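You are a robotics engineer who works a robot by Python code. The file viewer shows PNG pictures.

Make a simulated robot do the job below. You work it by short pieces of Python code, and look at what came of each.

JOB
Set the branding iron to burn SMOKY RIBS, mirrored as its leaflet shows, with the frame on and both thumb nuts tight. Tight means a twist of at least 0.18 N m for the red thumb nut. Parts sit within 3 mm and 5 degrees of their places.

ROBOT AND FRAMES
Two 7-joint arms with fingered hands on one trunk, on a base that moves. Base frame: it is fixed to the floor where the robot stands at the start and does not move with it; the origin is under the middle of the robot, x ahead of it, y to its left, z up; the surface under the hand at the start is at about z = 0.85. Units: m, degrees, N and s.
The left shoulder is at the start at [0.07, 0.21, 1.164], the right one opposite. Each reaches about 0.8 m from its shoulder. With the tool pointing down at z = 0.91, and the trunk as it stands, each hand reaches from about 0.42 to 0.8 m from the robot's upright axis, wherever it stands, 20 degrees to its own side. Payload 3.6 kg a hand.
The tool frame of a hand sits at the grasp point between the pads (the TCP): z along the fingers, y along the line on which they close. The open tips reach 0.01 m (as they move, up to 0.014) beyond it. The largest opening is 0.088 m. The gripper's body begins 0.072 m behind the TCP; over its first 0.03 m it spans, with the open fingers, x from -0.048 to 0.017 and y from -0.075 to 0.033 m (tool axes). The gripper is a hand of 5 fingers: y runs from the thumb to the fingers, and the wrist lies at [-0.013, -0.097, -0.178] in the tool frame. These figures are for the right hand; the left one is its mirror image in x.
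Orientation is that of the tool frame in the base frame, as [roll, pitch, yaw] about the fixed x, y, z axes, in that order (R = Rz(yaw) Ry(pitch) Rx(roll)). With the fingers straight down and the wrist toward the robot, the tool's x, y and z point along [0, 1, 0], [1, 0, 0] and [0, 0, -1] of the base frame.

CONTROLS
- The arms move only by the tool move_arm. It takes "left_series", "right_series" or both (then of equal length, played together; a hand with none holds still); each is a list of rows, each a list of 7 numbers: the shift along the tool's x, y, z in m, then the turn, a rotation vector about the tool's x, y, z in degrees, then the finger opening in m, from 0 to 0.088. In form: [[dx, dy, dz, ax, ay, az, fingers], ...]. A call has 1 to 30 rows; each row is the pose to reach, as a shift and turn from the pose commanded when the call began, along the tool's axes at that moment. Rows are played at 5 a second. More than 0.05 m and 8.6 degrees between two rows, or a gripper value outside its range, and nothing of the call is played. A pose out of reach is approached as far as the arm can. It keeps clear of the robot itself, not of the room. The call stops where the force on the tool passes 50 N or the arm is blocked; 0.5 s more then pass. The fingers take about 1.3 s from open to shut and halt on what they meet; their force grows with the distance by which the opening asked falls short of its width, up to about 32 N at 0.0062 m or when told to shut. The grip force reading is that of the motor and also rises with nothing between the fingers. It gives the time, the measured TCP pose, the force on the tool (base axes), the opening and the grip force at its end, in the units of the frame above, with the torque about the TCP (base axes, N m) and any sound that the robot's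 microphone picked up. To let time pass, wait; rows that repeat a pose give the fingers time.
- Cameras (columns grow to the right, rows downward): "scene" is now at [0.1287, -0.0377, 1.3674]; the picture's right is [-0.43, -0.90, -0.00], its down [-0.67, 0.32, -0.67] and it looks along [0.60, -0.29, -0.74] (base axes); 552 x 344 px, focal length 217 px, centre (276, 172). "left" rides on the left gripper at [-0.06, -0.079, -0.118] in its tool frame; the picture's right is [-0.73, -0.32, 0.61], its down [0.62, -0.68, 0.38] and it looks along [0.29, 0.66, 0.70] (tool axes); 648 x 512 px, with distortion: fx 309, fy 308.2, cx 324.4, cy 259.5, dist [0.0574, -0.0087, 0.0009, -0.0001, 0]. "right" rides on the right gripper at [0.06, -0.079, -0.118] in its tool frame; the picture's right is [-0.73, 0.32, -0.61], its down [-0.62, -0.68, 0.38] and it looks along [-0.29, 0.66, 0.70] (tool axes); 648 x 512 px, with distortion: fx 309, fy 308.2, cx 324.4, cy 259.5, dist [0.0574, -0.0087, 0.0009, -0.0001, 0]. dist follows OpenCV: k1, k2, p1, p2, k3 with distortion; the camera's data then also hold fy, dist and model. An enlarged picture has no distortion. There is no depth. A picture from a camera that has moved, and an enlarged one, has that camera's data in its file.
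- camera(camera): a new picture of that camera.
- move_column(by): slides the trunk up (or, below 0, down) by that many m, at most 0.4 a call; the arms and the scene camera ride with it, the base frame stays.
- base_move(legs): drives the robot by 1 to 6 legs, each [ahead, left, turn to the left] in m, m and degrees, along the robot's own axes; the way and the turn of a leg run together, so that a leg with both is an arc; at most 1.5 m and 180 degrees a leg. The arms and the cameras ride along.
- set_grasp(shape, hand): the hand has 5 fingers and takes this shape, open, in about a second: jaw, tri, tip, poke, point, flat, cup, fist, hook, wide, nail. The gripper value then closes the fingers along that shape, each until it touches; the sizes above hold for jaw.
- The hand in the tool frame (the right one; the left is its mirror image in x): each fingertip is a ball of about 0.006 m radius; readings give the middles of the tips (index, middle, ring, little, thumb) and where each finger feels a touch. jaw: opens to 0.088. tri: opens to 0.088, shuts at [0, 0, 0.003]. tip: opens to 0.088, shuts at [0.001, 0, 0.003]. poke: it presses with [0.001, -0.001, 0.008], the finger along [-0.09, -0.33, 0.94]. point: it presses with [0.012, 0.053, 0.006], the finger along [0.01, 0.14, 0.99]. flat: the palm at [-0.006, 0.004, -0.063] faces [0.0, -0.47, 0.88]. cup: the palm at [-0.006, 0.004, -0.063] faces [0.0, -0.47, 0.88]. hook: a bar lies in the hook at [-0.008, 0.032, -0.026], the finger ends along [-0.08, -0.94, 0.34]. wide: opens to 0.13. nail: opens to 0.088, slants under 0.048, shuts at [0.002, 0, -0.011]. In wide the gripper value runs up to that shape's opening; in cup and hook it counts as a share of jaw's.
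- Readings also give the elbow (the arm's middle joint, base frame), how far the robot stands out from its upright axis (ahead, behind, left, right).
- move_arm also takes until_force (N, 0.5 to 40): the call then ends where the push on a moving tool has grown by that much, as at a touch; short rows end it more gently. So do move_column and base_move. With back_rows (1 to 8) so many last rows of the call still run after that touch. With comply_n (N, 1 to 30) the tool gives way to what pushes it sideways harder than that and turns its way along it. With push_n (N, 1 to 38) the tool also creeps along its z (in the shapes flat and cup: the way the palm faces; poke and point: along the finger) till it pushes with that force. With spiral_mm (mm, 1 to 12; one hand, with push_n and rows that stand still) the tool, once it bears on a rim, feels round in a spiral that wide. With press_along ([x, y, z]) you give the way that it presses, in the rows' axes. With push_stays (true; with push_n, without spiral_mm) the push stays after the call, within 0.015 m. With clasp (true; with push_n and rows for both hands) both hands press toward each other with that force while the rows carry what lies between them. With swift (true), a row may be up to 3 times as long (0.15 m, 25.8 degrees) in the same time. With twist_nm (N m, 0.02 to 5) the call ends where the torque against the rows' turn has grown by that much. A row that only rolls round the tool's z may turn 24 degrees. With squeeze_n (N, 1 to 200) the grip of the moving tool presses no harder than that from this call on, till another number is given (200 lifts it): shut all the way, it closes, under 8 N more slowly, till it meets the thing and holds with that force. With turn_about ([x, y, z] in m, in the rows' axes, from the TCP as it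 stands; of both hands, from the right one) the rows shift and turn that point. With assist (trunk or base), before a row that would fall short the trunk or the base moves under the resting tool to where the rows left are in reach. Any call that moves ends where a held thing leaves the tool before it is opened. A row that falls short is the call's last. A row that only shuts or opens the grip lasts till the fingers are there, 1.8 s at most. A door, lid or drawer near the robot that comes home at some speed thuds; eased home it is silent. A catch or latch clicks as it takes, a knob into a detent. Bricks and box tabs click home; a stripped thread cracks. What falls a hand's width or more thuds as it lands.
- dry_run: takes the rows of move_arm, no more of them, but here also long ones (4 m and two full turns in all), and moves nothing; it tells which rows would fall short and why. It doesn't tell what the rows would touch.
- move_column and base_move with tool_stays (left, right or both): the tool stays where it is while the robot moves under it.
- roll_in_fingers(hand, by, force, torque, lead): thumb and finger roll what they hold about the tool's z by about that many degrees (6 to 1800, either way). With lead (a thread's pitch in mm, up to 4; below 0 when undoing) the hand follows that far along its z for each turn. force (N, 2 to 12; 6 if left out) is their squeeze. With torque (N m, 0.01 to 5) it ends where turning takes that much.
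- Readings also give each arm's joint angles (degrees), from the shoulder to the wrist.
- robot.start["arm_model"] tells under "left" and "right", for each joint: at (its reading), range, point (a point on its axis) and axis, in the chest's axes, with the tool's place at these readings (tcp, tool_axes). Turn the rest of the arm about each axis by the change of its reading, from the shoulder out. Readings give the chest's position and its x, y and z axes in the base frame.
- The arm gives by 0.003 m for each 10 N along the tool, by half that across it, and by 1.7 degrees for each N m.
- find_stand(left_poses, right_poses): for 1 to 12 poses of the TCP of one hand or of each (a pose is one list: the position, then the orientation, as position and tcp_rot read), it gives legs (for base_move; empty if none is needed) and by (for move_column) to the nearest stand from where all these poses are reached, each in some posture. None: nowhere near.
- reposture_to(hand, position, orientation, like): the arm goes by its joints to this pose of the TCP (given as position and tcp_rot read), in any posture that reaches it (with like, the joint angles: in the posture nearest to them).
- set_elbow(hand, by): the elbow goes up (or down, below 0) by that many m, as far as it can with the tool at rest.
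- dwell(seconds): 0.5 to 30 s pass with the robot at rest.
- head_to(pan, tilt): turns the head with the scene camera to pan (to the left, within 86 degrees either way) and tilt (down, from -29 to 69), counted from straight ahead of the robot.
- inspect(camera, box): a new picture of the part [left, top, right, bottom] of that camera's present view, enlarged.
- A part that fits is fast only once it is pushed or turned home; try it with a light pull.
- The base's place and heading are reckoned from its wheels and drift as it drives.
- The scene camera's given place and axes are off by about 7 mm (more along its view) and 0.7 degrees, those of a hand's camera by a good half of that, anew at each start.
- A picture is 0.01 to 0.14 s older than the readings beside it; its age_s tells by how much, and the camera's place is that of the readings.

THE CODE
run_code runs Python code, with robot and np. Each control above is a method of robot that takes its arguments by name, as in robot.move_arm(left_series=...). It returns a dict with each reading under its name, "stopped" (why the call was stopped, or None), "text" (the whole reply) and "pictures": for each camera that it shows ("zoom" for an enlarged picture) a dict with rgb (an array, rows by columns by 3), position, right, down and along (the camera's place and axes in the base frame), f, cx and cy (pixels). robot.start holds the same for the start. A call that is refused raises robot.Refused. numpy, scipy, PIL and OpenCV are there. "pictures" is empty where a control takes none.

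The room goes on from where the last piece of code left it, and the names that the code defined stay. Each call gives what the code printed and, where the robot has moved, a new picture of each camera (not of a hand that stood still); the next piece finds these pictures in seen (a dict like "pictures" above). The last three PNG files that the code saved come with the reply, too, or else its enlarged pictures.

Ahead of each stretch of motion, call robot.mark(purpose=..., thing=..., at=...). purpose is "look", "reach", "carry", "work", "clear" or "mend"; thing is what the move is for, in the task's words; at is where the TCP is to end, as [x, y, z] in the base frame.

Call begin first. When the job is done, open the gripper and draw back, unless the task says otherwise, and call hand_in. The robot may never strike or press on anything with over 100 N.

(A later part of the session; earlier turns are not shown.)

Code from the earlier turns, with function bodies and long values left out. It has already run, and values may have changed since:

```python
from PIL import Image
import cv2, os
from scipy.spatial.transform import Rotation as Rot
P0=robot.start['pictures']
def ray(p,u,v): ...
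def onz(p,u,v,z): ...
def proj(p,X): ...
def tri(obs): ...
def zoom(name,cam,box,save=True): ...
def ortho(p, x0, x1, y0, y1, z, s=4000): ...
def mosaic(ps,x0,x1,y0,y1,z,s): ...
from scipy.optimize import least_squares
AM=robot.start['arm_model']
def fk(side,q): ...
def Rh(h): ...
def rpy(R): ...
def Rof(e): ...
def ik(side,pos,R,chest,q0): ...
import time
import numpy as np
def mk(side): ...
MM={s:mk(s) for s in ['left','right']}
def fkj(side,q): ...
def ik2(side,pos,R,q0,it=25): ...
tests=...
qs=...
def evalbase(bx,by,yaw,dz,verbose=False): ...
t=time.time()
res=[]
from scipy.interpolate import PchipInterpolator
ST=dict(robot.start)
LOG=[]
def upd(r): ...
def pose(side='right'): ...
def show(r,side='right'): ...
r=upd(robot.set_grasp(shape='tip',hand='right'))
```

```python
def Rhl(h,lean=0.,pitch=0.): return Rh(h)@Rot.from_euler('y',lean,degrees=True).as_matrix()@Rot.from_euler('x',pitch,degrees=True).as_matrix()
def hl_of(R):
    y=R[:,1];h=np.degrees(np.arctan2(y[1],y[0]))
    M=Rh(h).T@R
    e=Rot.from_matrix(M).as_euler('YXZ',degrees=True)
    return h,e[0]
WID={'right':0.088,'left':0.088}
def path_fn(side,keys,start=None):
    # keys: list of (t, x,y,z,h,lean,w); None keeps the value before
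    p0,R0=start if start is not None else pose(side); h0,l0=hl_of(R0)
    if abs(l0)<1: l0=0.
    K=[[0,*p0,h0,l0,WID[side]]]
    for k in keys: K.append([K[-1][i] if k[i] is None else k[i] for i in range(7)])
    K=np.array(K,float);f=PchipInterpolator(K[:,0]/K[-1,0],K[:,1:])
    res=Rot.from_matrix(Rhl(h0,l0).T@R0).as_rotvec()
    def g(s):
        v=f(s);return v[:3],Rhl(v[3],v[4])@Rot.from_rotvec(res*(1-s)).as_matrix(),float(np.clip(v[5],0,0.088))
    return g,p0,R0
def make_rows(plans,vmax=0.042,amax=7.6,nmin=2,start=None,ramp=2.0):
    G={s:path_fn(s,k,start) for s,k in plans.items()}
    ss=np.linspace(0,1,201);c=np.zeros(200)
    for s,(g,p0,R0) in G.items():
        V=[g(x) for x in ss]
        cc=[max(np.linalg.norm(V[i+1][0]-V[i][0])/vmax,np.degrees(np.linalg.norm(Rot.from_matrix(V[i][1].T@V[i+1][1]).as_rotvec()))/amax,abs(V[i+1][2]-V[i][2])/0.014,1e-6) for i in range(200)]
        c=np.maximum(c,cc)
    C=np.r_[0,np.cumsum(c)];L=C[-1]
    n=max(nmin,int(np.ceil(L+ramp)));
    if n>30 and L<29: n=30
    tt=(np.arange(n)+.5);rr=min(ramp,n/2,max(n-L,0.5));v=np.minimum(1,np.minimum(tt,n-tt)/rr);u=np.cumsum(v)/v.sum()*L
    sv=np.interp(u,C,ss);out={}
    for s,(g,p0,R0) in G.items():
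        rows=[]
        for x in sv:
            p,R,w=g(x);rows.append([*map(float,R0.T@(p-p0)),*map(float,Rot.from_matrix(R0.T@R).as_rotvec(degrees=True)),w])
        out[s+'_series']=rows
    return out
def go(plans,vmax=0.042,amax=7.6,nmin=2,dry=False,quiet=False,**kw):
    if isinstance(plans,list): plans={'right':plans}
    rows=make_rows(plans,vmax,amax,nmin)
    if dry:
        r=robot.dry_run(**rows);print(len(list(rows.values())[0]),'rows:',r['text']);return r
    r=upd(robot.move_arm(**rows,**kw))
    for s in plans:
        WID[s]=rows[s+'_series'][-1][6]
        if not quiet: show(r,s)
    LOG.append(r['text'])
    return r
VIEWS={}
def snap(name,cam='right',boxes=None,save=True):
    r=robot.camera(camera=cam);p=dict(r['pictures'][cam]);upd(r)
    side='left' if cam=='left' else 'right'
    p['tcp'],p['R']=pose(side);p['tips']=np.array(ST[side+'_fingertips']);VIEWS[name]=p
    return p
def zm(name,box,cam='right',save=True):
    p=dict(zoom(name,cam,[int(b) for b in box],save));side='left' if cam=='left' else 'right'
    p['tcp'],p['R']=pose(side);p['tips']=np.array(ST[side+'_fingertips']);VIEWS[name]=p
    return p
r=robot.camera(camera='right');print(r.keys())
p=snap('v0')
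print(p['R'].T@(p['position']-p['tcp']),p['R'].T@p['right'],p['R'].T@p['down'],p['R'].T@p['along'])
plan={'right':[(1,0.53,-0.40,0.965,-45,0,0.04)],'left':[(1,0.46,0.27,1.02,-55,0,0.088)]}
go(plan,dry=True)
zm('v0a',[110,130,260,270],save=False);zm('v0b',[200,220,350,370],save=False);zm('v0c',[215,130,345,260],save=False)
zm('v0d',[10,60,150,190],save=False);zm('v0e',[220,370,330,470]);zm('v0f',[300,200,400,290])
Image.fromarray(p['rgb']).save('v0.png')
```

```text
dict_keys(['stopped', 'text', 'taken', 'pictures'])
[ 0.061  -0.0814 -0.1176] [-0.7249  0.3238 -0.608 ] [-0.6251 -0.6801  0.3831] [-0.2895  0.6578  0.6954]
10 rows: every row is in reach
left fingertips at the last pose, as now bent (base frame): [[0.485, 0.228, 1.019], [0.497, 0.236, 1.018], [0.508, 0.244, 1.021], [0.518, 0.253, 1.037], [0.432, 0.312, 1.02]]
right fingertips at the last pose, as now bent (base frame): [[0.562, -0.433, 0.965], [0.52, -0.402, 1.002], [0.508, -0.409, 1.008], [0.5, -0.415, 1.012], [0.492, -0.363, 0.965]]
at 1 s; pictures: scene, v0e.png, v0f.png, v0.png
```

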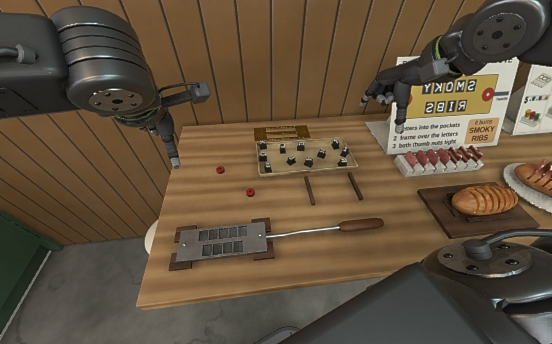

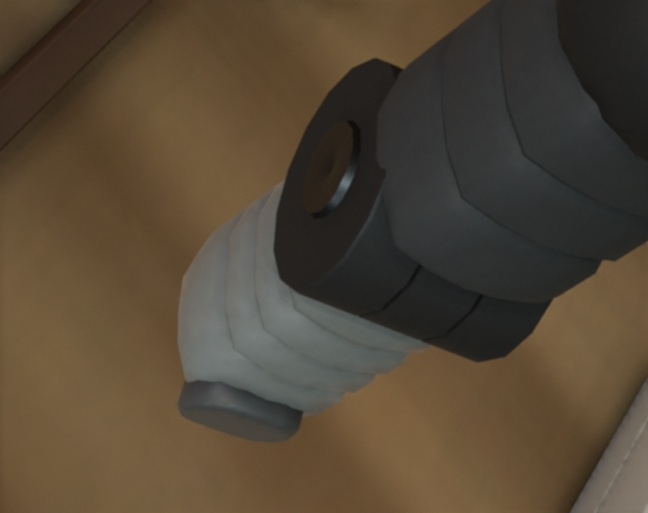

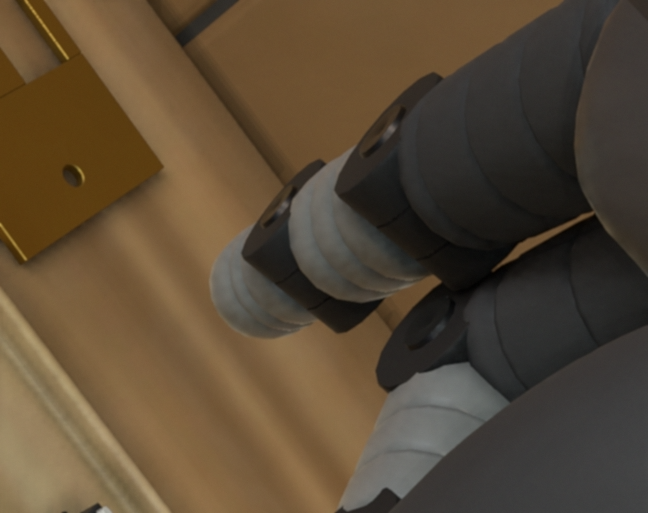

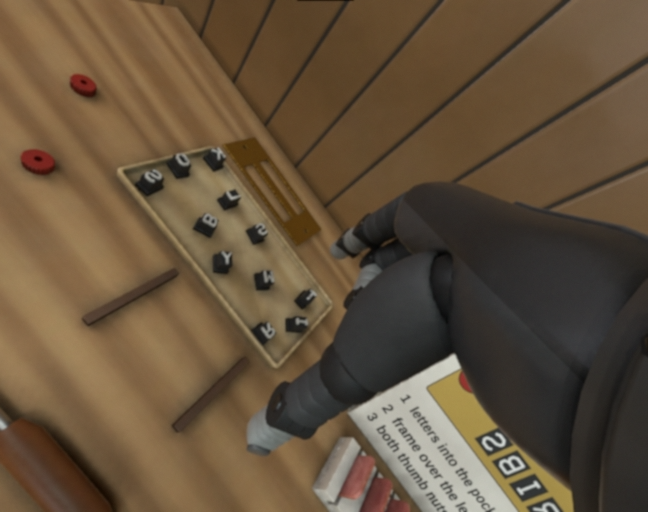

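```python
robot.mark(purpose='reach',thing='letter M',at=[0.53,-0.40,0.965])
r=go(plan)
p=snap('v1')
print(p['R'].T@(p['position']-p['tcp']),p['R'].T@p['right'],p['R'].T@p['down'],p['R'].T@p['along'])
pl=snap('l1','left')
print(pl['R'].T@(pl['position']-pl['tcp']))
```

```text
t 4.2 stopped None | {'position': [0.5276, -0.3982, 0.9677], 'tcp_rot': [179.8, -0.2, 45.2], 'ft_force': [0.1, 0.0, -0.1], 'moment': [-0.03, -0.03, -0.04], 'width': 0.0395, 'finger_force': 0.1, 'shape': 'tip', 'fingertips': [[0.0005, 0.0258, 0.0032], [-0.0062, -0.0032, -0.0398], [-0.0211, -0.0061, -0.0472], [-0.0303, -0.0071, -0.0517], [0.0, -0.026, 0.0034]], 'joint angles': [-39.1, 131.8, 14.6, 108.0, 68.6, -52.1, 104.0]}
t 4.2 stopped None | {'position': [0.4596, 0.2709, 1.019], 'tcp_rot': [179.8, -0.2, 35.1], 'ft_force': [-0.7, 0.8, -0.3], 'moment': [0.0, 0.01, 0.0], 'width': 0.0876, 'finger_force': 0.0, 'shape': 'jaw', 'fingertips': [[-0.0052, 0.0491, 0.0022], [0.0086, 0.05, 0.0029], [0.0226, 0.0509, 0.0001], [0.036, 0.0472, -0.0162], [0.0007, -0.0502, 0.0019]], 'joint angles': [114.4, 77.6, -111.4, 114.4, 109.2, -55.1, -23.4]}
[ 0.0598 -0.0782 -0.1179] [-0.7267  0.3238 -0.6058] [-0.6229 -0.6825  0.3823] [-0.2897  0.6552  0.6977]
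[-0.0604 -0.0778 -0.1176]
at 4 s; pictures: scene, right, left
```

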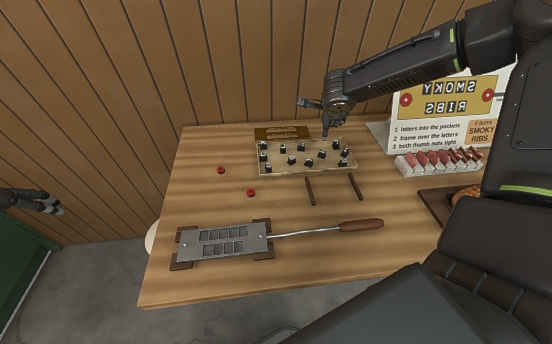

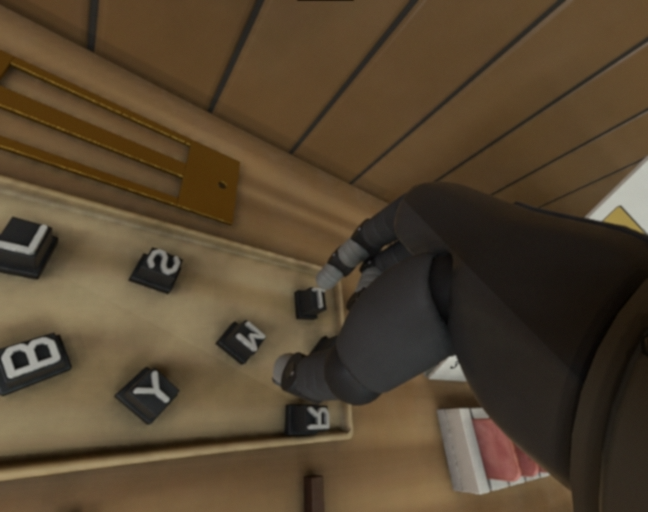

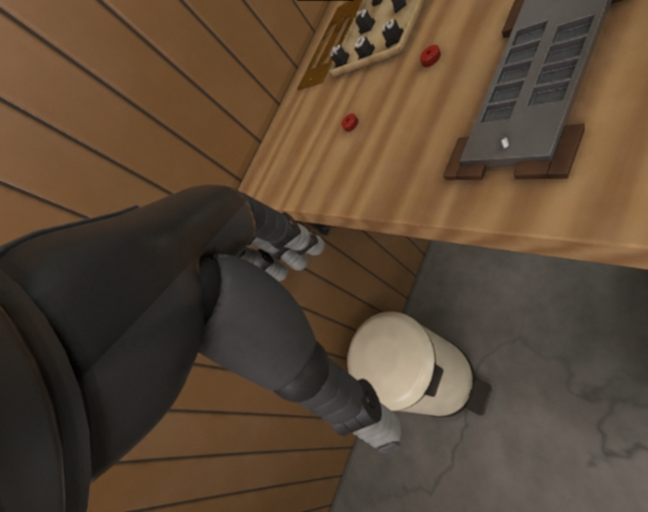

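```python
def Rc(p): 
    return Rot.from_matrix(np.stack([p['right'],p['down'],p['along']],1)).as_matrix()
for n in ['v0','v1']:
    p=VIEWS[n];print(n,p['position'],p['tcp'],rpy(p['R']),Rot.from_matrix(p['R'].T@Rc(p)).as_euler('xyz',degrees=True))
print(P0['right']['position'])
print(ST['chest position'],ST['chest axes'],ST['robot x, y, heading'],ST['trunk travel left (down, up)'])
print(LOG[-1])
zm('v1a',[110,230,280,430]);zm('v1b',[200,260,360,450]);zm('v1c',[100,110,260,240],save=False);zm('v1d',[0,200,130,420],save=False);zm('v1e',[0,40,160,190],save=False)
zm('v1m',[195,300,295,380])
```

```text
v0 [ 0.2876 -0.3218  1.2423] [ 0.3685 -0.3827  1.1243] [-179.8   -0.1   89.9] [ 28.8503  37.4461 155.93  ]
v1 [ 0.5137 -0.3007  1.0855] [ 0.5276 -0.3982  0.9677] [179.8  -0.2  45.2] [ 28.7229  37.2884 155.9842]
[ 0.2865 -0.3214  1.2431]
[0.0019, 0.0003, 1.1656] [[1.0, 0.0, -0.0022], [0.0, 1.0, -0.0001], [0.0022, 0.0001, 1.0]] [-0.0016, 0.003, 0.0] [-0.7, 0.24]
time_s: 4.2
left_position: [0.4596, 0.2709, 1.019]
left_tcp_rot: [179.8, -0.2, 35.1]
left_ft_force: [-0.7, 0.8, -0.3]
left_moment: [0.0, 0.01, 0.0]
left_width: 0.0876
left_finger_force: 0.0
left_shape: jaw
left_fingertips: [[-0.0052, 0.0491, 0.0022], [0.0086, 0.05, 0.0029], [0.0226, 0.0509, 0.0001], [0.036, 0.0472, -0.0162], [0.0007, -0.0502, 0.0019]]
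left_joint angles: [114.4, 77.6, -111.4, 114.4, 109.2, -55.1, -23.4]
left_elbow: [0.1554, 0.5029, 1.1926]
right_position: [0.5276, -0.3982, 0.9677]
right_tcp_rot: [179.8, -0.2, 45.2]
right_ft_force: [0.1, 0.0, -0.1]
right_moment: [-0.03, -0.03, -0.04]
right_width: 0.0395
right_finger_force: 0.1
right_shape: tip
right_fingertips: [[0.0005, 0.0258, 0.0032], [-0.0062, -0.0032, -0.0398], [-0.0211, -0.0061, -0.0472], [-0.0303, -0.0071, -0.0517], [0.0, -0.026, 0.0034]]
right_joint angles: [-39.1, 131.8, 14.6, 108.0, 68.6, -52.1, 104.0]
right_elbow: [0.223, -0.4344, 1.3096]
left joints allow a turn about the tool's z of: [70.0, -120.0]
right joints allow a turn about the tool's z of: [60.0, -40.0]
trunk travel left (down, up): [-0.7, 0.24]
robot x, y, heading: [-0.0016, 0.003, 0.0]
stands out: [0.566, 0.267, 0.572, 0.511]
chest position: [0.0019, 0.0003, 1.1656]
chest axes: [[1.0, 0.0, -0.0022], [0.0, 1.0, -0.0001], [0.0022, 0.0001, 1.0]]
head pan, tilt: [-25.3, 48.0]
at 4 s; pictures: v1a.png, v1b.png, v1m.png
```

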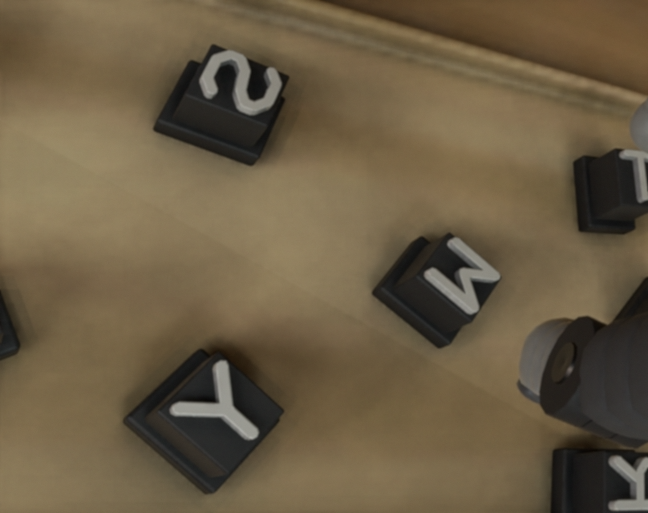

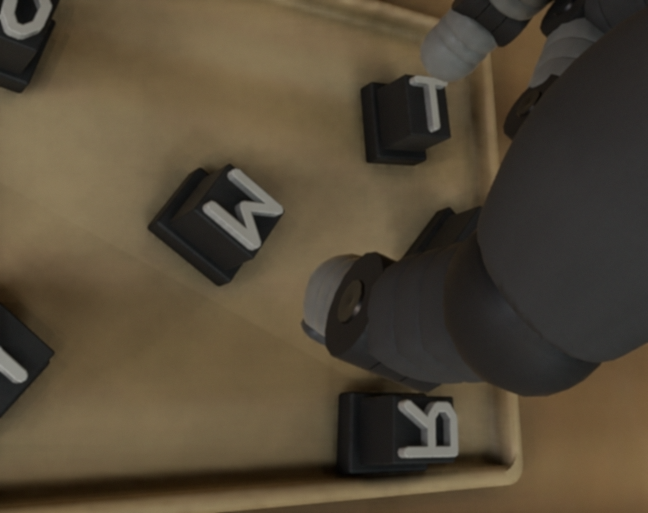

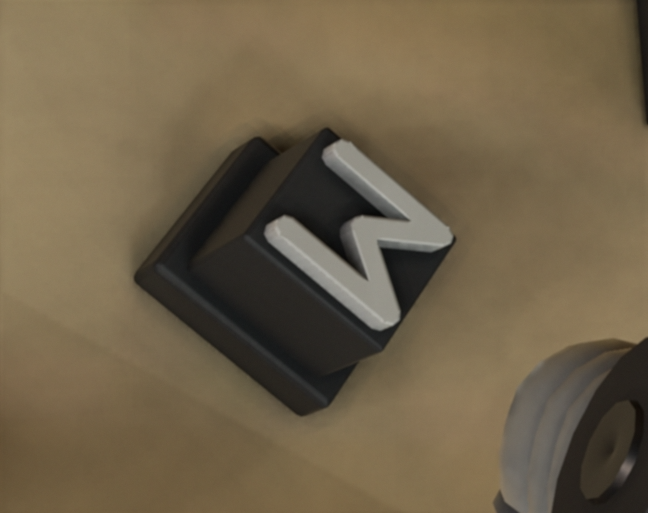

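```python
Image.fromarray(np.hstack([VIEWS['v1c']['rgb'],VIEWS['v0c']['rgb']])).save('t1.png')
Image.fromarray(np.hstack([VIEWS['v1d']['rgb'],VIEWS['v1e']['rgb']])).save('t2.png')
Image.fromarray(cv2.resize(VIEWS['v0b']['rgb'][130:290,210:370],None,fx=4,fy=4,interpolation=cv2.INTER_CUBIC)).save('t3.png')
# letter M: glyph points in two views
for nm,a,b in [('M foot L',(287,175),(340,152)),('M foot R',(311,176),(340,152))]:
    print(nm,tri([(VIEWS['v0b'],*a),(VIEWS['v1m'],*b)]))
print('flange',tri([(VIEWS['v0b'],257,241),(VIEWS['v1m'],302,415)]),tri([(VIEWS['v0b'],257,241),(VIEWS['v1m'],136,277)]))
```

```text
M foot L (array([ 0.5436, -0.4033,  0.8745]), [0.005900252202303544, 0.005900252202303578])
M foot R (array([ 0.5461, -0.4077,  0.8758]), [0.0009093314244079259, 0.0009093314244079424])
flange (array([ 0.5202, -0.4084,  0.8507]), [0.0008728894080978007, 0.0008728894080977381]) (array([ 0.5475, -0.4156,  0.801 ]), [0.0030085384418812506, 0.003008538441881156])
at 4 s; pictures: t1.png, t2.png, t3.png
```

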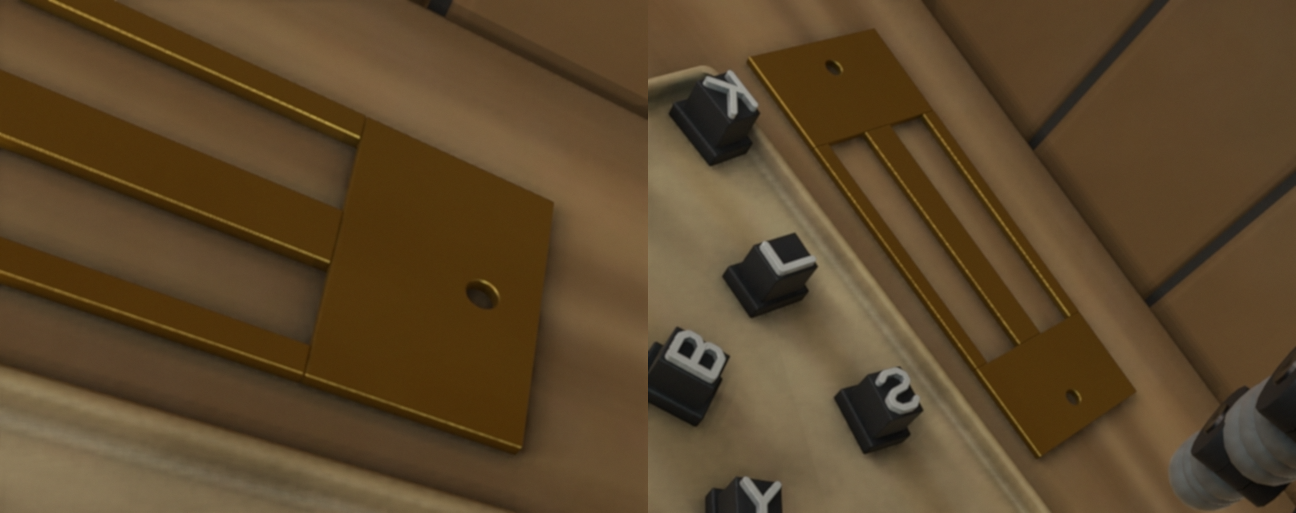

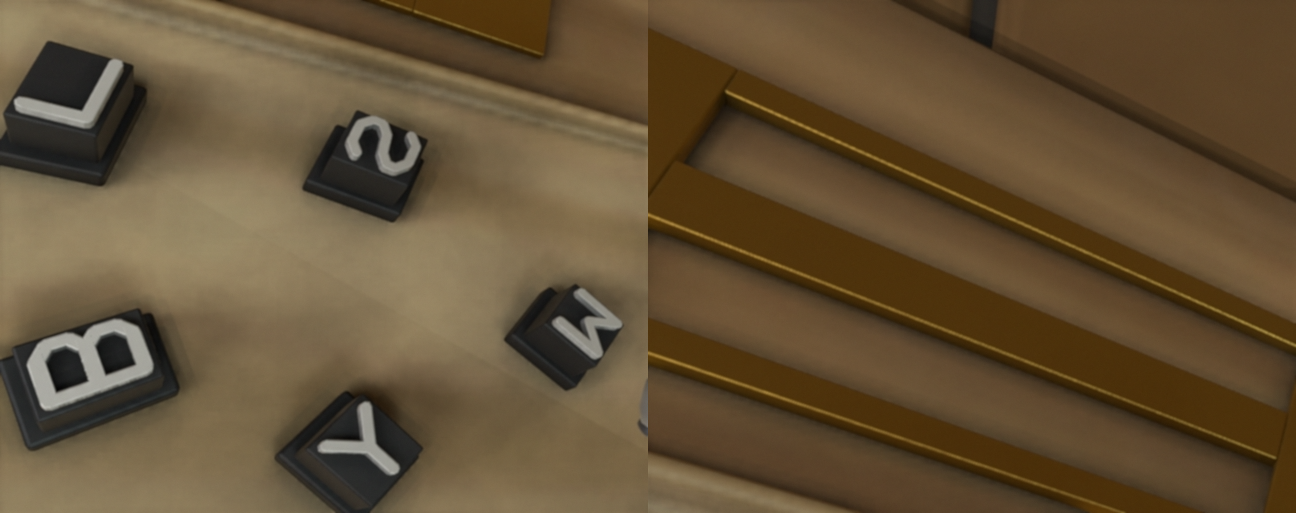

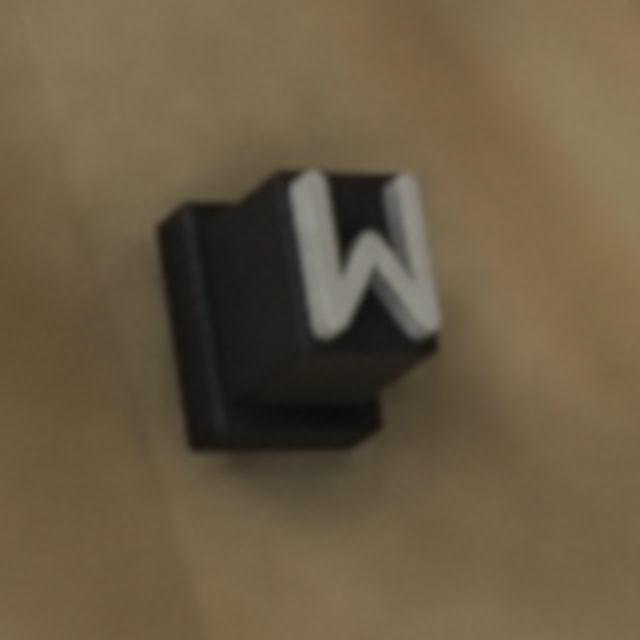

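```python
from scipy.ndimage import map_coordinates, gaussian_filter
def Rz(a): 
    c,s=np.cos(np.radians(a)),np.sin(np.radians(a));return np.array([[c,-s,0],[s,c,0],[0,0,1.]])
# letter frame: x = glyph up, y = left, z up, origin at foot's bottom centre
DIM=np.array([0.024,0.019,0.005,0.019,0.014,0.020])
SG=np.array([[sx,sy,sz] for sz in(0,1) for sx,sy in((1,1),(-1,1),(-1,-1),(1,-1))],float)
def lcorners(D):
    f=SG*np.array([D[0]/2,D[1]/2,D[2]]); b=SG*np.array([D[3]/2,D[4]/2,D[5]-D[2]])+[0,0,D[2]]
    return np.vstack([f,b])
def pj(cam,p,X):  # cam=(o,Rc) ; zoom pictures (no distortion) or full
    q=dict(p);q['position']=cam[0];q['right'],q['down'],q['along']=cam[1].T
    return proj(q,X)
def prep(p):
    if 'lum' not in p:
        im=p['rgb'].astype(float);p['lum']=gaussian_filter(im.mean(2),1.0)
        p['chr']=gaussian_filter((im[...,0]-im[...,2]),1.5)
def sil_obs(p,cam,C,search,step=5,mask=None,bg='tan'):
    prep(p);uv=pj(cam,p,C);H,W=p['lum'].shape;obs=[]
    if (uv[:,0].max()<0 or uv[:,0].min()>W or uv[:,1].max()<0 or uv[:,1].min()>H) or np.abs(uv).max()>5000: return obs
    hulls=[cv2.convexHull(uv[k*8:k*8+8].astype(np.float32),returnPoints=False).ravel()+k*8 for k in range(len(C)//8)]
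    for k,h in enumerate(hulls):
        cen=uv[h].mean(0)
        for i,j in zip(h,np.roll(h,-1)):
            d=uv[j]-uv[i];L=np.linalg.norm(d)
            if L<8: continue
            n=np.array([d[1],-d[0]])/L
            if n@(uv[i]-cen)<0:n=-n
            m=max(1,int(L/step))
            for t in (np.arange(m)+.5)/m:
                if min(t,1-t)*L<3: continue
                x=uv[i]+t*d
                if any(cv2.pointPolygonTest(uv[h2].astype(np.float32),(float(x[0]),float(x[1])),True)>-3 for k2,h2 in enumerate(hulls) if k2!=k): continue
                s=np.arange(-search-4,search+4.01,0.5);pts=x+s[:,None]*n
                if pts.min()<1 or pts[:,0].max()>W-2 or pts[:,1].max()>H-2: continue
                if mask is not None and not mask(x): continue
                l=map_coordinates(p['lum'],pts.T[::-1],order=1);c=map_coordinates(p['chr'],pts.T[::-1],order=1)
                g=l[4:]-l[:-4];sc=s[2:-2];idx=np.arange(6,len(g)-6)
                ok=(l[idx+2-7]<62)&((c[idx+2+7]>18) if bg=='tan' else True)
                gg=np.where(ok,g[idx],0)
                b=np.argmax(gg)
                if gg[b]<6: continue
                b=idx[b];den=g[b-1]-2*g[b]+g[b+1];off=0 if abs(den)<1e-9 else np.clip(0.5*(g[b-1]-g[b+1])/den,-1,1)
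                obs.append((i,j,t,*(x+(sc[b]+0.5*off)*n),*n))
    return obs
def sil_res(p,cam,C,O):
    uv=pj(cam,p,C);i=O[:,0].astype(int);j=O[:,1].astype(int)
    d=uv[j]-uv[i];n=np.stack([d[:,1],-d[:,0]],1)/np.linalg.norm(d,axis=1)[:,None]
    n*=np.sign((n*O[:,5:7]).sum(1))[:,None]
    return ((O[:,3:5]-uv[i])*n).sum(1)
def lworld(L,D=None,z=None): return lcorners(DIM if D is None else D)@Rz(L[2]).T+[L[0],L[1],ZT if z is None else z]
def cam0(p): return np.array(p['position']),Rc(p)
def draw(p,cam,C,im=None,col=(0,255,0)):
    im=p['rgb'].copy() if im is None else im;uv=pj(cam,p,C)
    if np.abs(uv).max()>5000:return im
    for k in range(len(C)//8):
        for a,b in [(0,1),(1,2),(2,3),(3,0),(4,5),(5,6),(6,7),(7,4),(0,4),(1,5),(2,6),(3,7)]:
            cv2.line(im,tuple((uv[k*8+a]*16).astype(int)),tuple((uv[k*8+b]*16).astype(int)),col,1,cv2.LINE_AA,4)
    return im
ZT=0.853
G={'K':(212,312,79),'L':(380,448,-17),'S2':(565,497,60),'O':(145,478,72),'S1':(130,632,-10),'B':(382,632,-79),'Y':(517,722,35),'M':(708,675,-135),'T':(925,612,-13),'I':(935,755,-54),'R':(820,878,-107)}
LET={}
for k,(u,v,h) in G.items():
    X=np.array([0.76-v/3000,-0.17-u/3000,0.878]);o=P0['right']['position'];X=o+(X-o)*(0.875-o[2])/(0.878-o[2]);LET[k]=np.array([X[0],X[1],h])
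def fit_letter(p,cam,L,z=None,searches=(14,8,4),mask=None):
    L=np.array(L,float)
    for s in searches:
        O=np.array(sil_obs(p,cam,lworld(L,z=z),s,mask=mask))
        if len(O)<12: return None,0,0
        r=least_squares(lambda x:sil_res(p,cam,lworld(x,z=z),O),L,x_scale=[.001,.001,3],loss='soft_l1',f_scale=1.0);L=r.x
    return L,len(O),np.median(np.abs(r.fun))
ims=[]
for n in ['v0a','v0b','v1a','v1b']:
    p=VIEWS[n];im=p['rgb'].copy()
    for k in LET:
        L,no,md=fit_letter(p,cam0(p),LET[k],searches=(20,12,6))
        if L is not None: print(n,k,L,no,round(md,2));draw(p,cam0(p),lworld(L),im)
    ims.append(im)
Image.fromarray(np.vstack([np.hstack(ims[:2]),np.hstack(ims[2:])])).save('t1.png')
```

```text
v0a K [ 0.6527 -0.2431 73.2856] 20 0.24
v0a L [  0.6092  -0.297  -24.5761] 24 1.1
v0a S2 [ 0.592  -0.36   60.8457] 21 0.4
v0a O [ 0.5983 -0.2206 67.4544] 25 0.45
v0a S1 [  0.5441  -0.2148 -14.673 ] 27 1.01
v0a B [  0.5473  -0.2976 -76.9348] 22 0.3
v0a Y [ 0.5183 -0.3448 41.1439] 22 2.66
v0b S2 [ 0.5921 -0.3598 59.7442] 18 0.54
v0b B [  0.5474  -0.2978 -77.3156] 17 0.13
v0b Y [ 0.5158 -0.3459 35.2842] 26 0.78
v0b M [   0.5328   -0.407  -140.0581] 15 0.1
v0b T [ 0.5525 -0.4778 -9.4068] 19 1.1
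v0b I [  0.5069  -0.482  -61.2785] 21 1.09
v0b R [   0.469    -0.4444 -108.8263] 22 0.51
v1a S2 [ 0.5967 -0.3583 60.1513] 36 0.4
v1a Y [ 0.5201 -0.3444 34.5383] 36 0.08
v1a M [   0.5371   -0.4065 -140.5267] 34 0.53
v1a T [  0.5552  -0.4786 -13.3216] 23 0.3
v1a R [   0.4724   -0.4459 -114.0889] 19 1.02
v1b M [   0.5372   -0.4064 -140.6756] 37 0.39
v1b T [  0.5552  -0.4786 -13.1209] 24 0.25
v1b I [  0.5106  -0.4849 -59.8997] 13 0.05
v1b R [   0.4666   -0.4436 -110.3864] 26 0.27
at 4 s; pictures: t1.png
```

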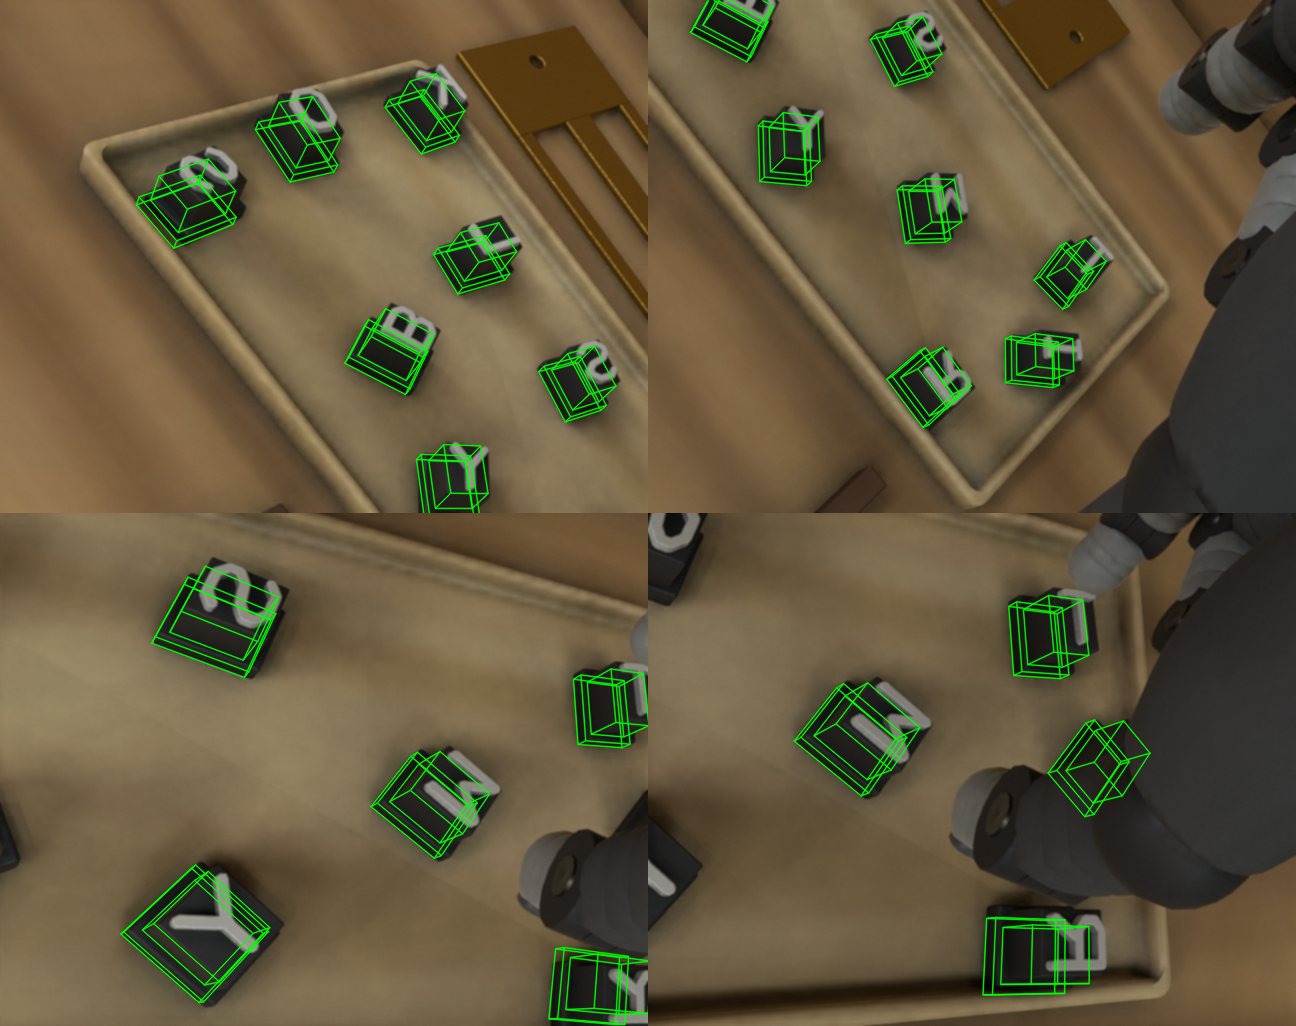

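```python
HE_t0=np.array([0.060,-0.079,-0.118]);HE_R0=Rot.from_euler('xyz',[28.79,37.37,155.96],degrees=True).as_matrix()
def rv(v): return Rot.from_rotvec(v).as_matrix()
def meas_pose(p):
    Rt=Rc(p)@HE_R0.T; Rm=Rot.from_matrix([Rt,p['R']]).mean().as_matrix()
    return 0.5*(p['tcp']+p['position']-Rm@HE_t0),Rm
for n in ['v0','v1']:
    a,b=meas_pose(VIEWS[n]);print(n,a,rpy(b))
# commanded pose by dead reckoning
pS=np.array([0.3675,-0.3823,1.1246]);RS=Rh(0)
pm,Rm=np.array([0.3685,-0.3827,1.1243]),Rof([-179.8,-0.1,89.9])
c1=pS+RS@Rm.T@(np.array([0.53,-0.40,0.965])-pm);Rc1=RS@Rm.T@Rh(-45)
print('cmd',c1,rpy(Rc1))
STA={'v0':(pS,RS),'v1':(0.5*(c1+meas_pose(VIEWS['v1'])[0]),Rot.from_matrix([Rc1,meas_pose(VIEWS['v1'])[1]]).mean().as_matrix())}
SV={'v0':['v0a','v0b'],'v1':['v1a','v1b','v1d','v1m']}
HE=np.zeros(6);DS={k:np.zeros(6) for k in STA}
def camof(st,he=None,d=None):
    he=HE if he is None else he;d=DS[st] if d is None else d
    p,R=STA[st];R=rv(d[3:])@R;p=p+d[:3]
    return p+R@(HE_t0+he[:3]),R@rv(he[3:])@HE_R0
SKIP={('v1b','I'),('v1a','R'),('v1b','R'),('v0b','R'),('v1a','I'),('v1m','I'),('v1m','T'),('v1a','T'),('v0a','Y'),('v0b','B')}
DIM=np.array([0.024,0.020,0.006,0.020,0.015,0.026])
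def ba(search,verbose=True):
    global HE,DIM,ZT
    OB=[]
    for st,vs in SV.items():
        for n in vs:
            for k in LET:
                if (n,k) in SKIP or (st,k) in SKIP: continue
                O=np.array(sil_obs(VIEWS[n],camof(st),lworld(LET[k]),search))
                if len(O)>=10: OB.append((st,n,k,O))
    ks=list(LET);sts=list(SV)
    x0=np.r_[HE,DIM,ZT,np.concatenate([DS[s] for s in sts]),np.concatenate([LET[k] for k in ks])]
    def un(x): 
        return x[:6],x[6:12],x[12],dict(zip(sts,x[13:13+6*len(sts)].reshape(-1,6))),dict(zip(ks,x[13+6*len(sts):].reshape(-1,3)))
    def f(x):
        he,D,z,ds,L=un(x);cams={s:camof(s,he,ds[s]) for s in sts}
        r=np.concatenate([sil_res(VIEWS[n],cams[st],lworld(L[k],D,z),O) for st,n,k,O in OB])
        r=np.sign(r)*np.sqrt(np.log1p((r/0.7)**2))*0.7
        pr=[he[:3]/0.003,he[3:]/np.radians(0.35)]+[np.r_[ds[s][:3]/0.0006,ds[s][3:]/np.radians(0.1)] for s in sts]+[(L[k]-LET[k])/[.02,.02,20] for k in ks]
        return np.r_[r,np.concatenate(pr)]
    sc=np.r_[[.001]*3,[.003]*3,[.001]*7,np.tile([.001]*3+[.003]*3,len(sts)),np.tile([.001,.001,2],len(ks))]
    s=least_squares(f,x0,x_scale=sc,max_nfev=25)
    HE,DIM,ZT,ds,L=un(s.x);DS.update(ds);LET.update(L)
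    if verbose:
        cov=np.linalg.inv(s.jac.T@s.jac);sd=np.sqrt(np.diag(cov))
        print('n',len(s.fun),'rms',np.sqrt(np.mean(s.fun**2)),'HE',HE[:3]*1000,np.degrees(HE[3:]),'sd',sd[:3]*1000,np.degrees(sd[3:6]),'DIM',DIM*1000,'ZT',ZT,sd[12])
for k in LET: LET[k][2]-=2
for s in (16,10,6,4): ba(s)
print(LET,DS)
def overlay(names,st_of):
    ims=[]
    for n in names:
        p=VIEWS[n];im=p['rgb'].copy()
        for k in LET: draw(p,camof(st_of(n)),lworld(LET[k]),im)
        ims.append(im)
    return ims
ims=overlay(['v0a','v0b','v1a','v1m'],lambda n:n[:2])
Image.fromarray(np.vstack([np.hstack(ims[:2]),np.hstack(ims[2:])])).save('t1.png')
```

```text
v0 [ 0.3673 -0.3822  1.1241] [-179.8374   -0.0751   89.9334]
v1 [ 0.5278 -0.3985  0.9676] [179.8411  -0.2265  45.1676]
cmd [ 0.5296 -0.3996  0.9659] [179.7877  -0.0703  45.1   ]
n 928 rms 0.4915888804773078 HE [-2.5091 -0.7009 -0.0391] [-0.3424  0.3886  0.1141] sd [1.8297 1.7804 2.9999] [0.1115 0.1164 0.2992] DIM [26.0661 20.1121  6.0504 19.8905 15.7112 23.0428] ZT 0.8557110716588207 0.0033988086248422015
n 1006 rms 0.35382648835494057 HE [-2.5945 -0.4068 -0.0432] [-0.3168  0.3436  0.1086] sd [1.8109 1.7799 2.9999] [0.1084 0.1134 0.2992] DIM [26.017  19.9928  6.2113 19.8489 15.8241 23.0856] ZT 0.8558144642923129 0.00339409302203302
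n 1001 rms 0.33979470403094525 HE [-2.6047 -0.3731 -0.0435] [-0.3229  0.3302  0.1061] sd [1.8134 1.781  2.9999] [0.1086 0.1146 0.2992] DIM [26.0121 19.9991  6.1837 19.8393 15.8098 23.0629] ZT 0.8559101470423948 0.0033942002331726557
n 1003 rms 0.32609796634192373 HE [-2.6052 -0.3664 -0.0437] [-0.3209  0.3275  0.1057] sd [1.8125 1.7808 2.9999] [0.1082 0.1142 0.2992] DIM [26.0092 19.9935  6.1947 19.834  15.8137 23.0716] ZT 0.8559117710915146 0.0033940411746363405
{'K': array([ 0.6577, -0.2441, 73.6419]), 'L': array([  0.6136,  -0.2989, -21.7102]), 'S2': array([ 0.5958, -0.3609, 60.5653]), 'O': array([ 0.6031, -0.2216, 65.6937]), 'S1': array([  0.5488,  -0.2162, -10.5579]), 'B': array([  0.5514,  -0.2999, -77.88  ]), 'Y': array([ 0.5196, -0.347 , 34.6051]), 'M': array([   0.5365,   -0.4081, -140.8138]), 'T': array([  0.5557,  -0.4792, -12.8483]), 'I': array([  0.5097,  -0.4836, -59.6646]), 'R': array([   0.4688,   -0.4443, -109.    ])} {'v0': array([ 0.0001, -0.0001,  0.0002,  0.0007,  0.0006, -0.0008]), 'v1': array([-0.0001,  0.0001, -0.0002, -0.0009, -0.0007,  0.0007])}
at 4 s; pictures: t1.png
```

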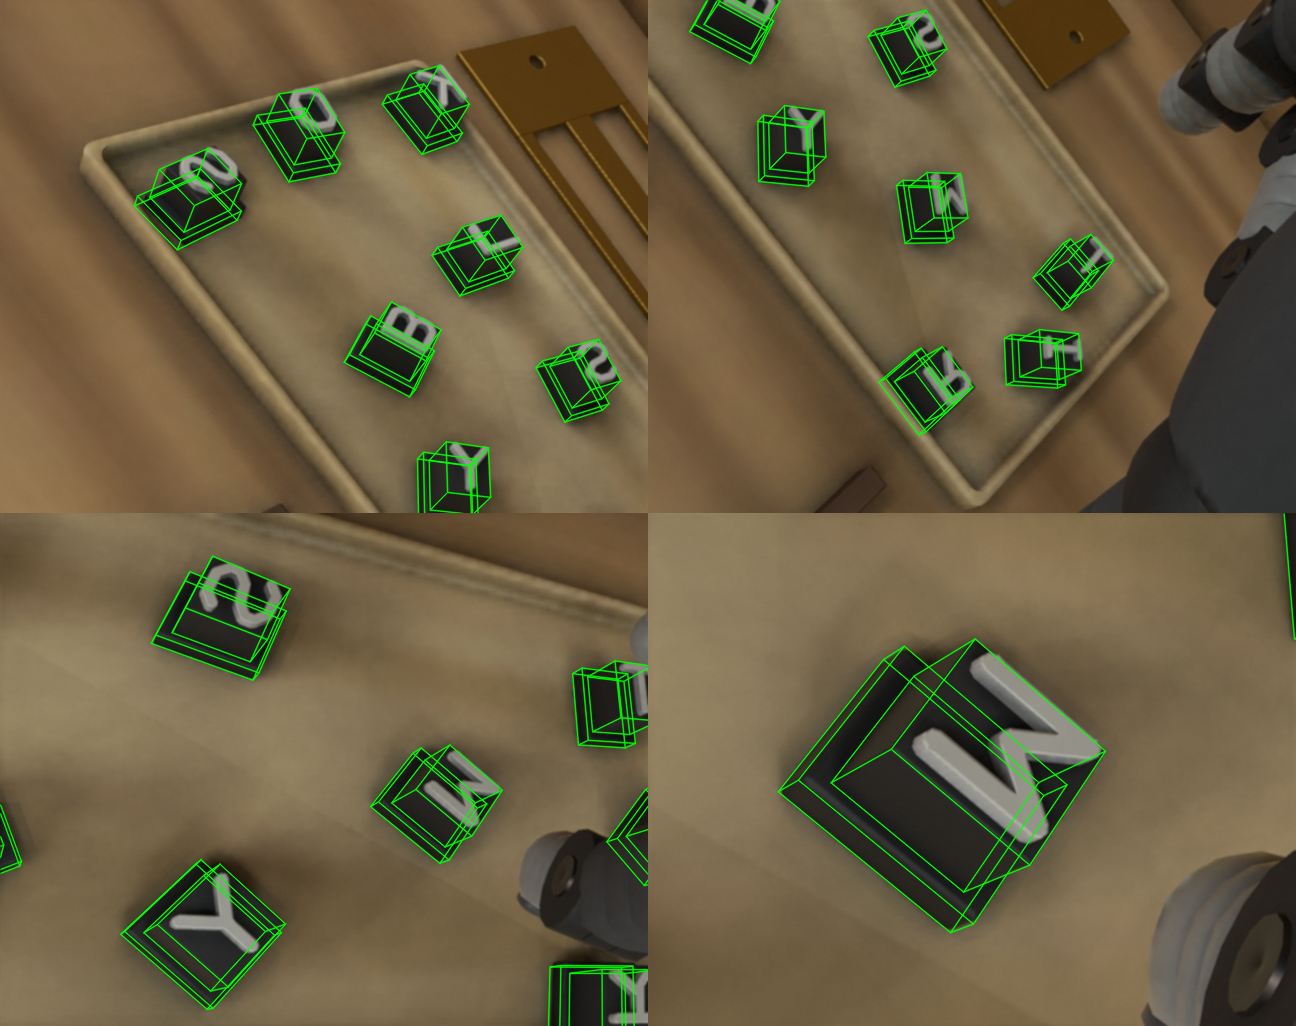

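```python
DIM=np.array([0.026,0.020,0.0061,0.0199,0.0159,0.023])
def camtool(he=None):
    he=HE if he is None else he
    return HE_t0+he[:3],rv(he[3:])@HE_R0
def drawtips(p,tips,he=None,im=None,col=(0,255,0),r=0.006):
    im=p['rgb'].copy() if im is None else im;cam=camtool(he)
    for t in tips:
        d=t-cam[0];d/=np.linalg.norm(d);a=np.cross(d,[0,0,1]);a/=np.linalg.norm(a);b=np.cross(d,a)
        th=np.linspace(0,2*np.pi,40);uv=pj(cam,p,t+r*(np.cos(th)[:,None]*a+np.sin(th)[:,None]*b))
        cv2.polylines(im,[(uv*16).astype(np.int32)],True,col,1,cv2.LINE_AA,4)
    return im
zm('v1t',[255,330,335,410],save=False);zm('v1i',[295,240,375,310],save=False)
ims=[]
for n in ['v0e','v0f','v1t','v1i']:
    p=VIEWS[n];im=drawtips(p,p['tips'][[0,4]]);im=drawtips(p,p['tips'][[0,4]],np.zeros(6),im,(255,0,0));ims.append(im)
Image.fromarray(np.vstack([np.hstack(ims[:2]),np.hstack(ims[2:])])).save('t1.png')
```

```text
at 4 s; pictures: t1.png
```

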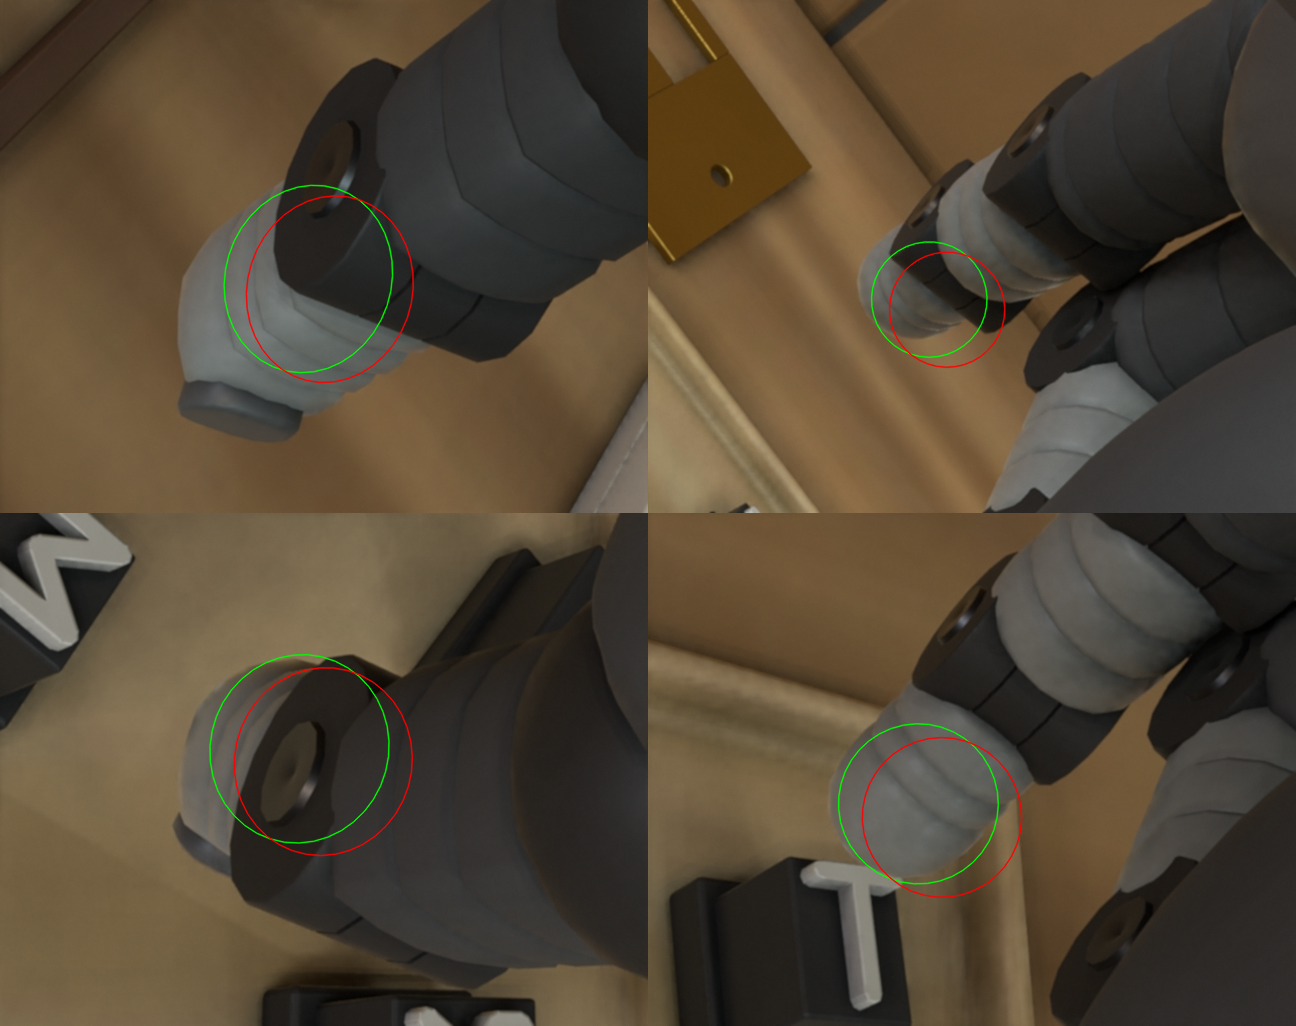

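```python
CMD={'right':(STA['v1'][0].copy(),STA['v1'][1].copy()),'left':pose('left')};NC={'right':2,'left':1}
def mpose(side='right'): return np.array(ST[side+'_position'],float),Rof(ST[side+'_tcp_rot'])
def snap(name,cam='right'):
    r=robot.camera(camera=cam);p=dict(r['pictures'][cam])
    side='left' if cam=='left' else 'right'
    p['tcp'],p['R']=mpose(side);p['tips']=np.array(ST[side+'_fingertips']);VIEWS[name]=p
    return p
def zm(name,box,cam='right',save=False):
    p=dict(zoom(name,cam,[int(b) for b in box],save));side='left' if cam=='left' else 'right'
    p['tcp'],p['R']=mpose(side);p['tips']=np.array(ST[side+'_fingertips']);VIEWS[name]=p
    return p
def pose(side='right'): return CMD[side]
def blend(a,b,g): return a[0]+(b[0]-a[0])*g,a[1]@rv(Rot.from_matrix(a[1].T@b[1]).as_rotvec()*g)
def track(r,rows,reset=False):
    for s in ['left','right']:
        if s+'_series' not in rows: continue
        row=rows[s+'_series'][-1];p,R=CMD[s]
        pred=(p+R@np.array(row[:3]),R@Rot.from_rotvec(row[3:6],degrees=True).as_matrix());m=mpose(s)
        e=m[0]-pred[0]
        if r.get('stopped') or reset or np.linalg.norm(e)>0.005:
            CMD[s]=(m[0],blend(pred,m,1.0 if np.degrees(np.linalg.norm(Rot.from_matrix(pred[1].T@m[1]).as_rotvec()))>0.8 else 0.2)[1]);NC[s]=1
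        else:
            NC[s]=min(NC[s]+1,5);CMD[s]=blend(pred,m,1/NC[s])
        print(s,'meas-pred mm',np.round(e*1000,1),'deg',np.round(Rot.from_matrix(m[1]@pred[1].T).as_rotvec(degrees=True),2))
        WID[s]=row[6]
def mv(rows,reset=False,**kw):
    r=upd(robot.move_arm(**rows,**kw));LOG.append(r['text']);track(r,rows,reset)
    for s in ['left','right']:
        if s+'_series' in rows:
            print(' t',r['time_s'],'stop:',r['stopped'],'| pos',ST[s+'_position'],ST[s+'_tcp_rot'],'F',ST[s+'_ft_force'],'M',ST[s+'_moment'],'w',ST[s+'_width'],'gf',ST[s+'_finger_force'],'q',ST[s+'_joint angles'])
    ex=[l for l in r['text'].split('\n') if not l.startswith(('left_','right_','time_s','trunk travel','robot x','stands out','chest ','head pan')) and 'joints allow' not in l]
    ex+=[l for l in r['text'].split('\n') if 'touch' in l and l not in ex]
    if ex: print('  ',ex)
    return r
def go(plans,vmax=0.042,amax=7.6,nmin=2,dry=False,reset=False,**kw):
    if isinstance(plans,list): plans={'right':plans}
    rows=make_rows(plans,vmax,amax,nmin)
    if dry:
        r=robot.dry_run(**rows);print(len(list(rows.values())[0]),'rows:',r['text'].split('\nright fingertips')[0].split('\nleft fingertips')[0]);return r
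    return mv(rows,reset,**kw)
def station(st):
    p=snap(st);m=meas_pose(p);STA[st]=blend(CMD['right'],m,0.35);DS[st]=np.zeros(6);return p
def zat(name,st,X,half=50,save=False):
    uv=pj(camof(st),VIEWS[st],X)[0];u=np.clip(uv[0],half*1.27,648-half*1.27);v=np.clip(uv[1],half,512-half)
    return zm(name,[u-half*1.26,v-half,u+half*1.26,v+half],save=save)
L=LET['M'];ZG=ZT+0.0195
plan=[(0.6,L[0],L[1],0.905,L[2]+90,0,0.034),(1,None,None,ZG,None,None,None)]
go(plan,dry=True)
robot.mark(purpose='reach',thing='letter M',at=[float(L[0]),float(L[1]),float(ZG)])
go(plan,vmax=0.025)
p=station('v2');zat('v2m','v2',np.r_[L[:2],ZT+0.012],55)
im=draw(VIEWS['v2m'],camof('v2'),lworld(L));im=drawtips(VIEWS['v2m'],p['tips'][[0,4]],im=im,col=(255,0,0))
Image.fromarray(np.hstack([VIEWS['v2m']['rgb'],im])).save('t1.png')
```

```text
5 rows: every row is in reach
right meas-pred mm [-2.7 -0.7 -0.8] deg [0.22 0.05 0.01]
 t 5.8 stop: None | pos [0.5338, -0.4088, 0.8746] [-179.8, -0.1, 39.2] F [-0.4, -0.1, -0.4] M [0.01, 0.0, 0.01] w 0.0349 gf 0.0 q [-56.4, 135.7, 16.8, 100.5, 61.0, -48.4, 118.9]
at 6 s; pictures: scene, right, t1.png
```

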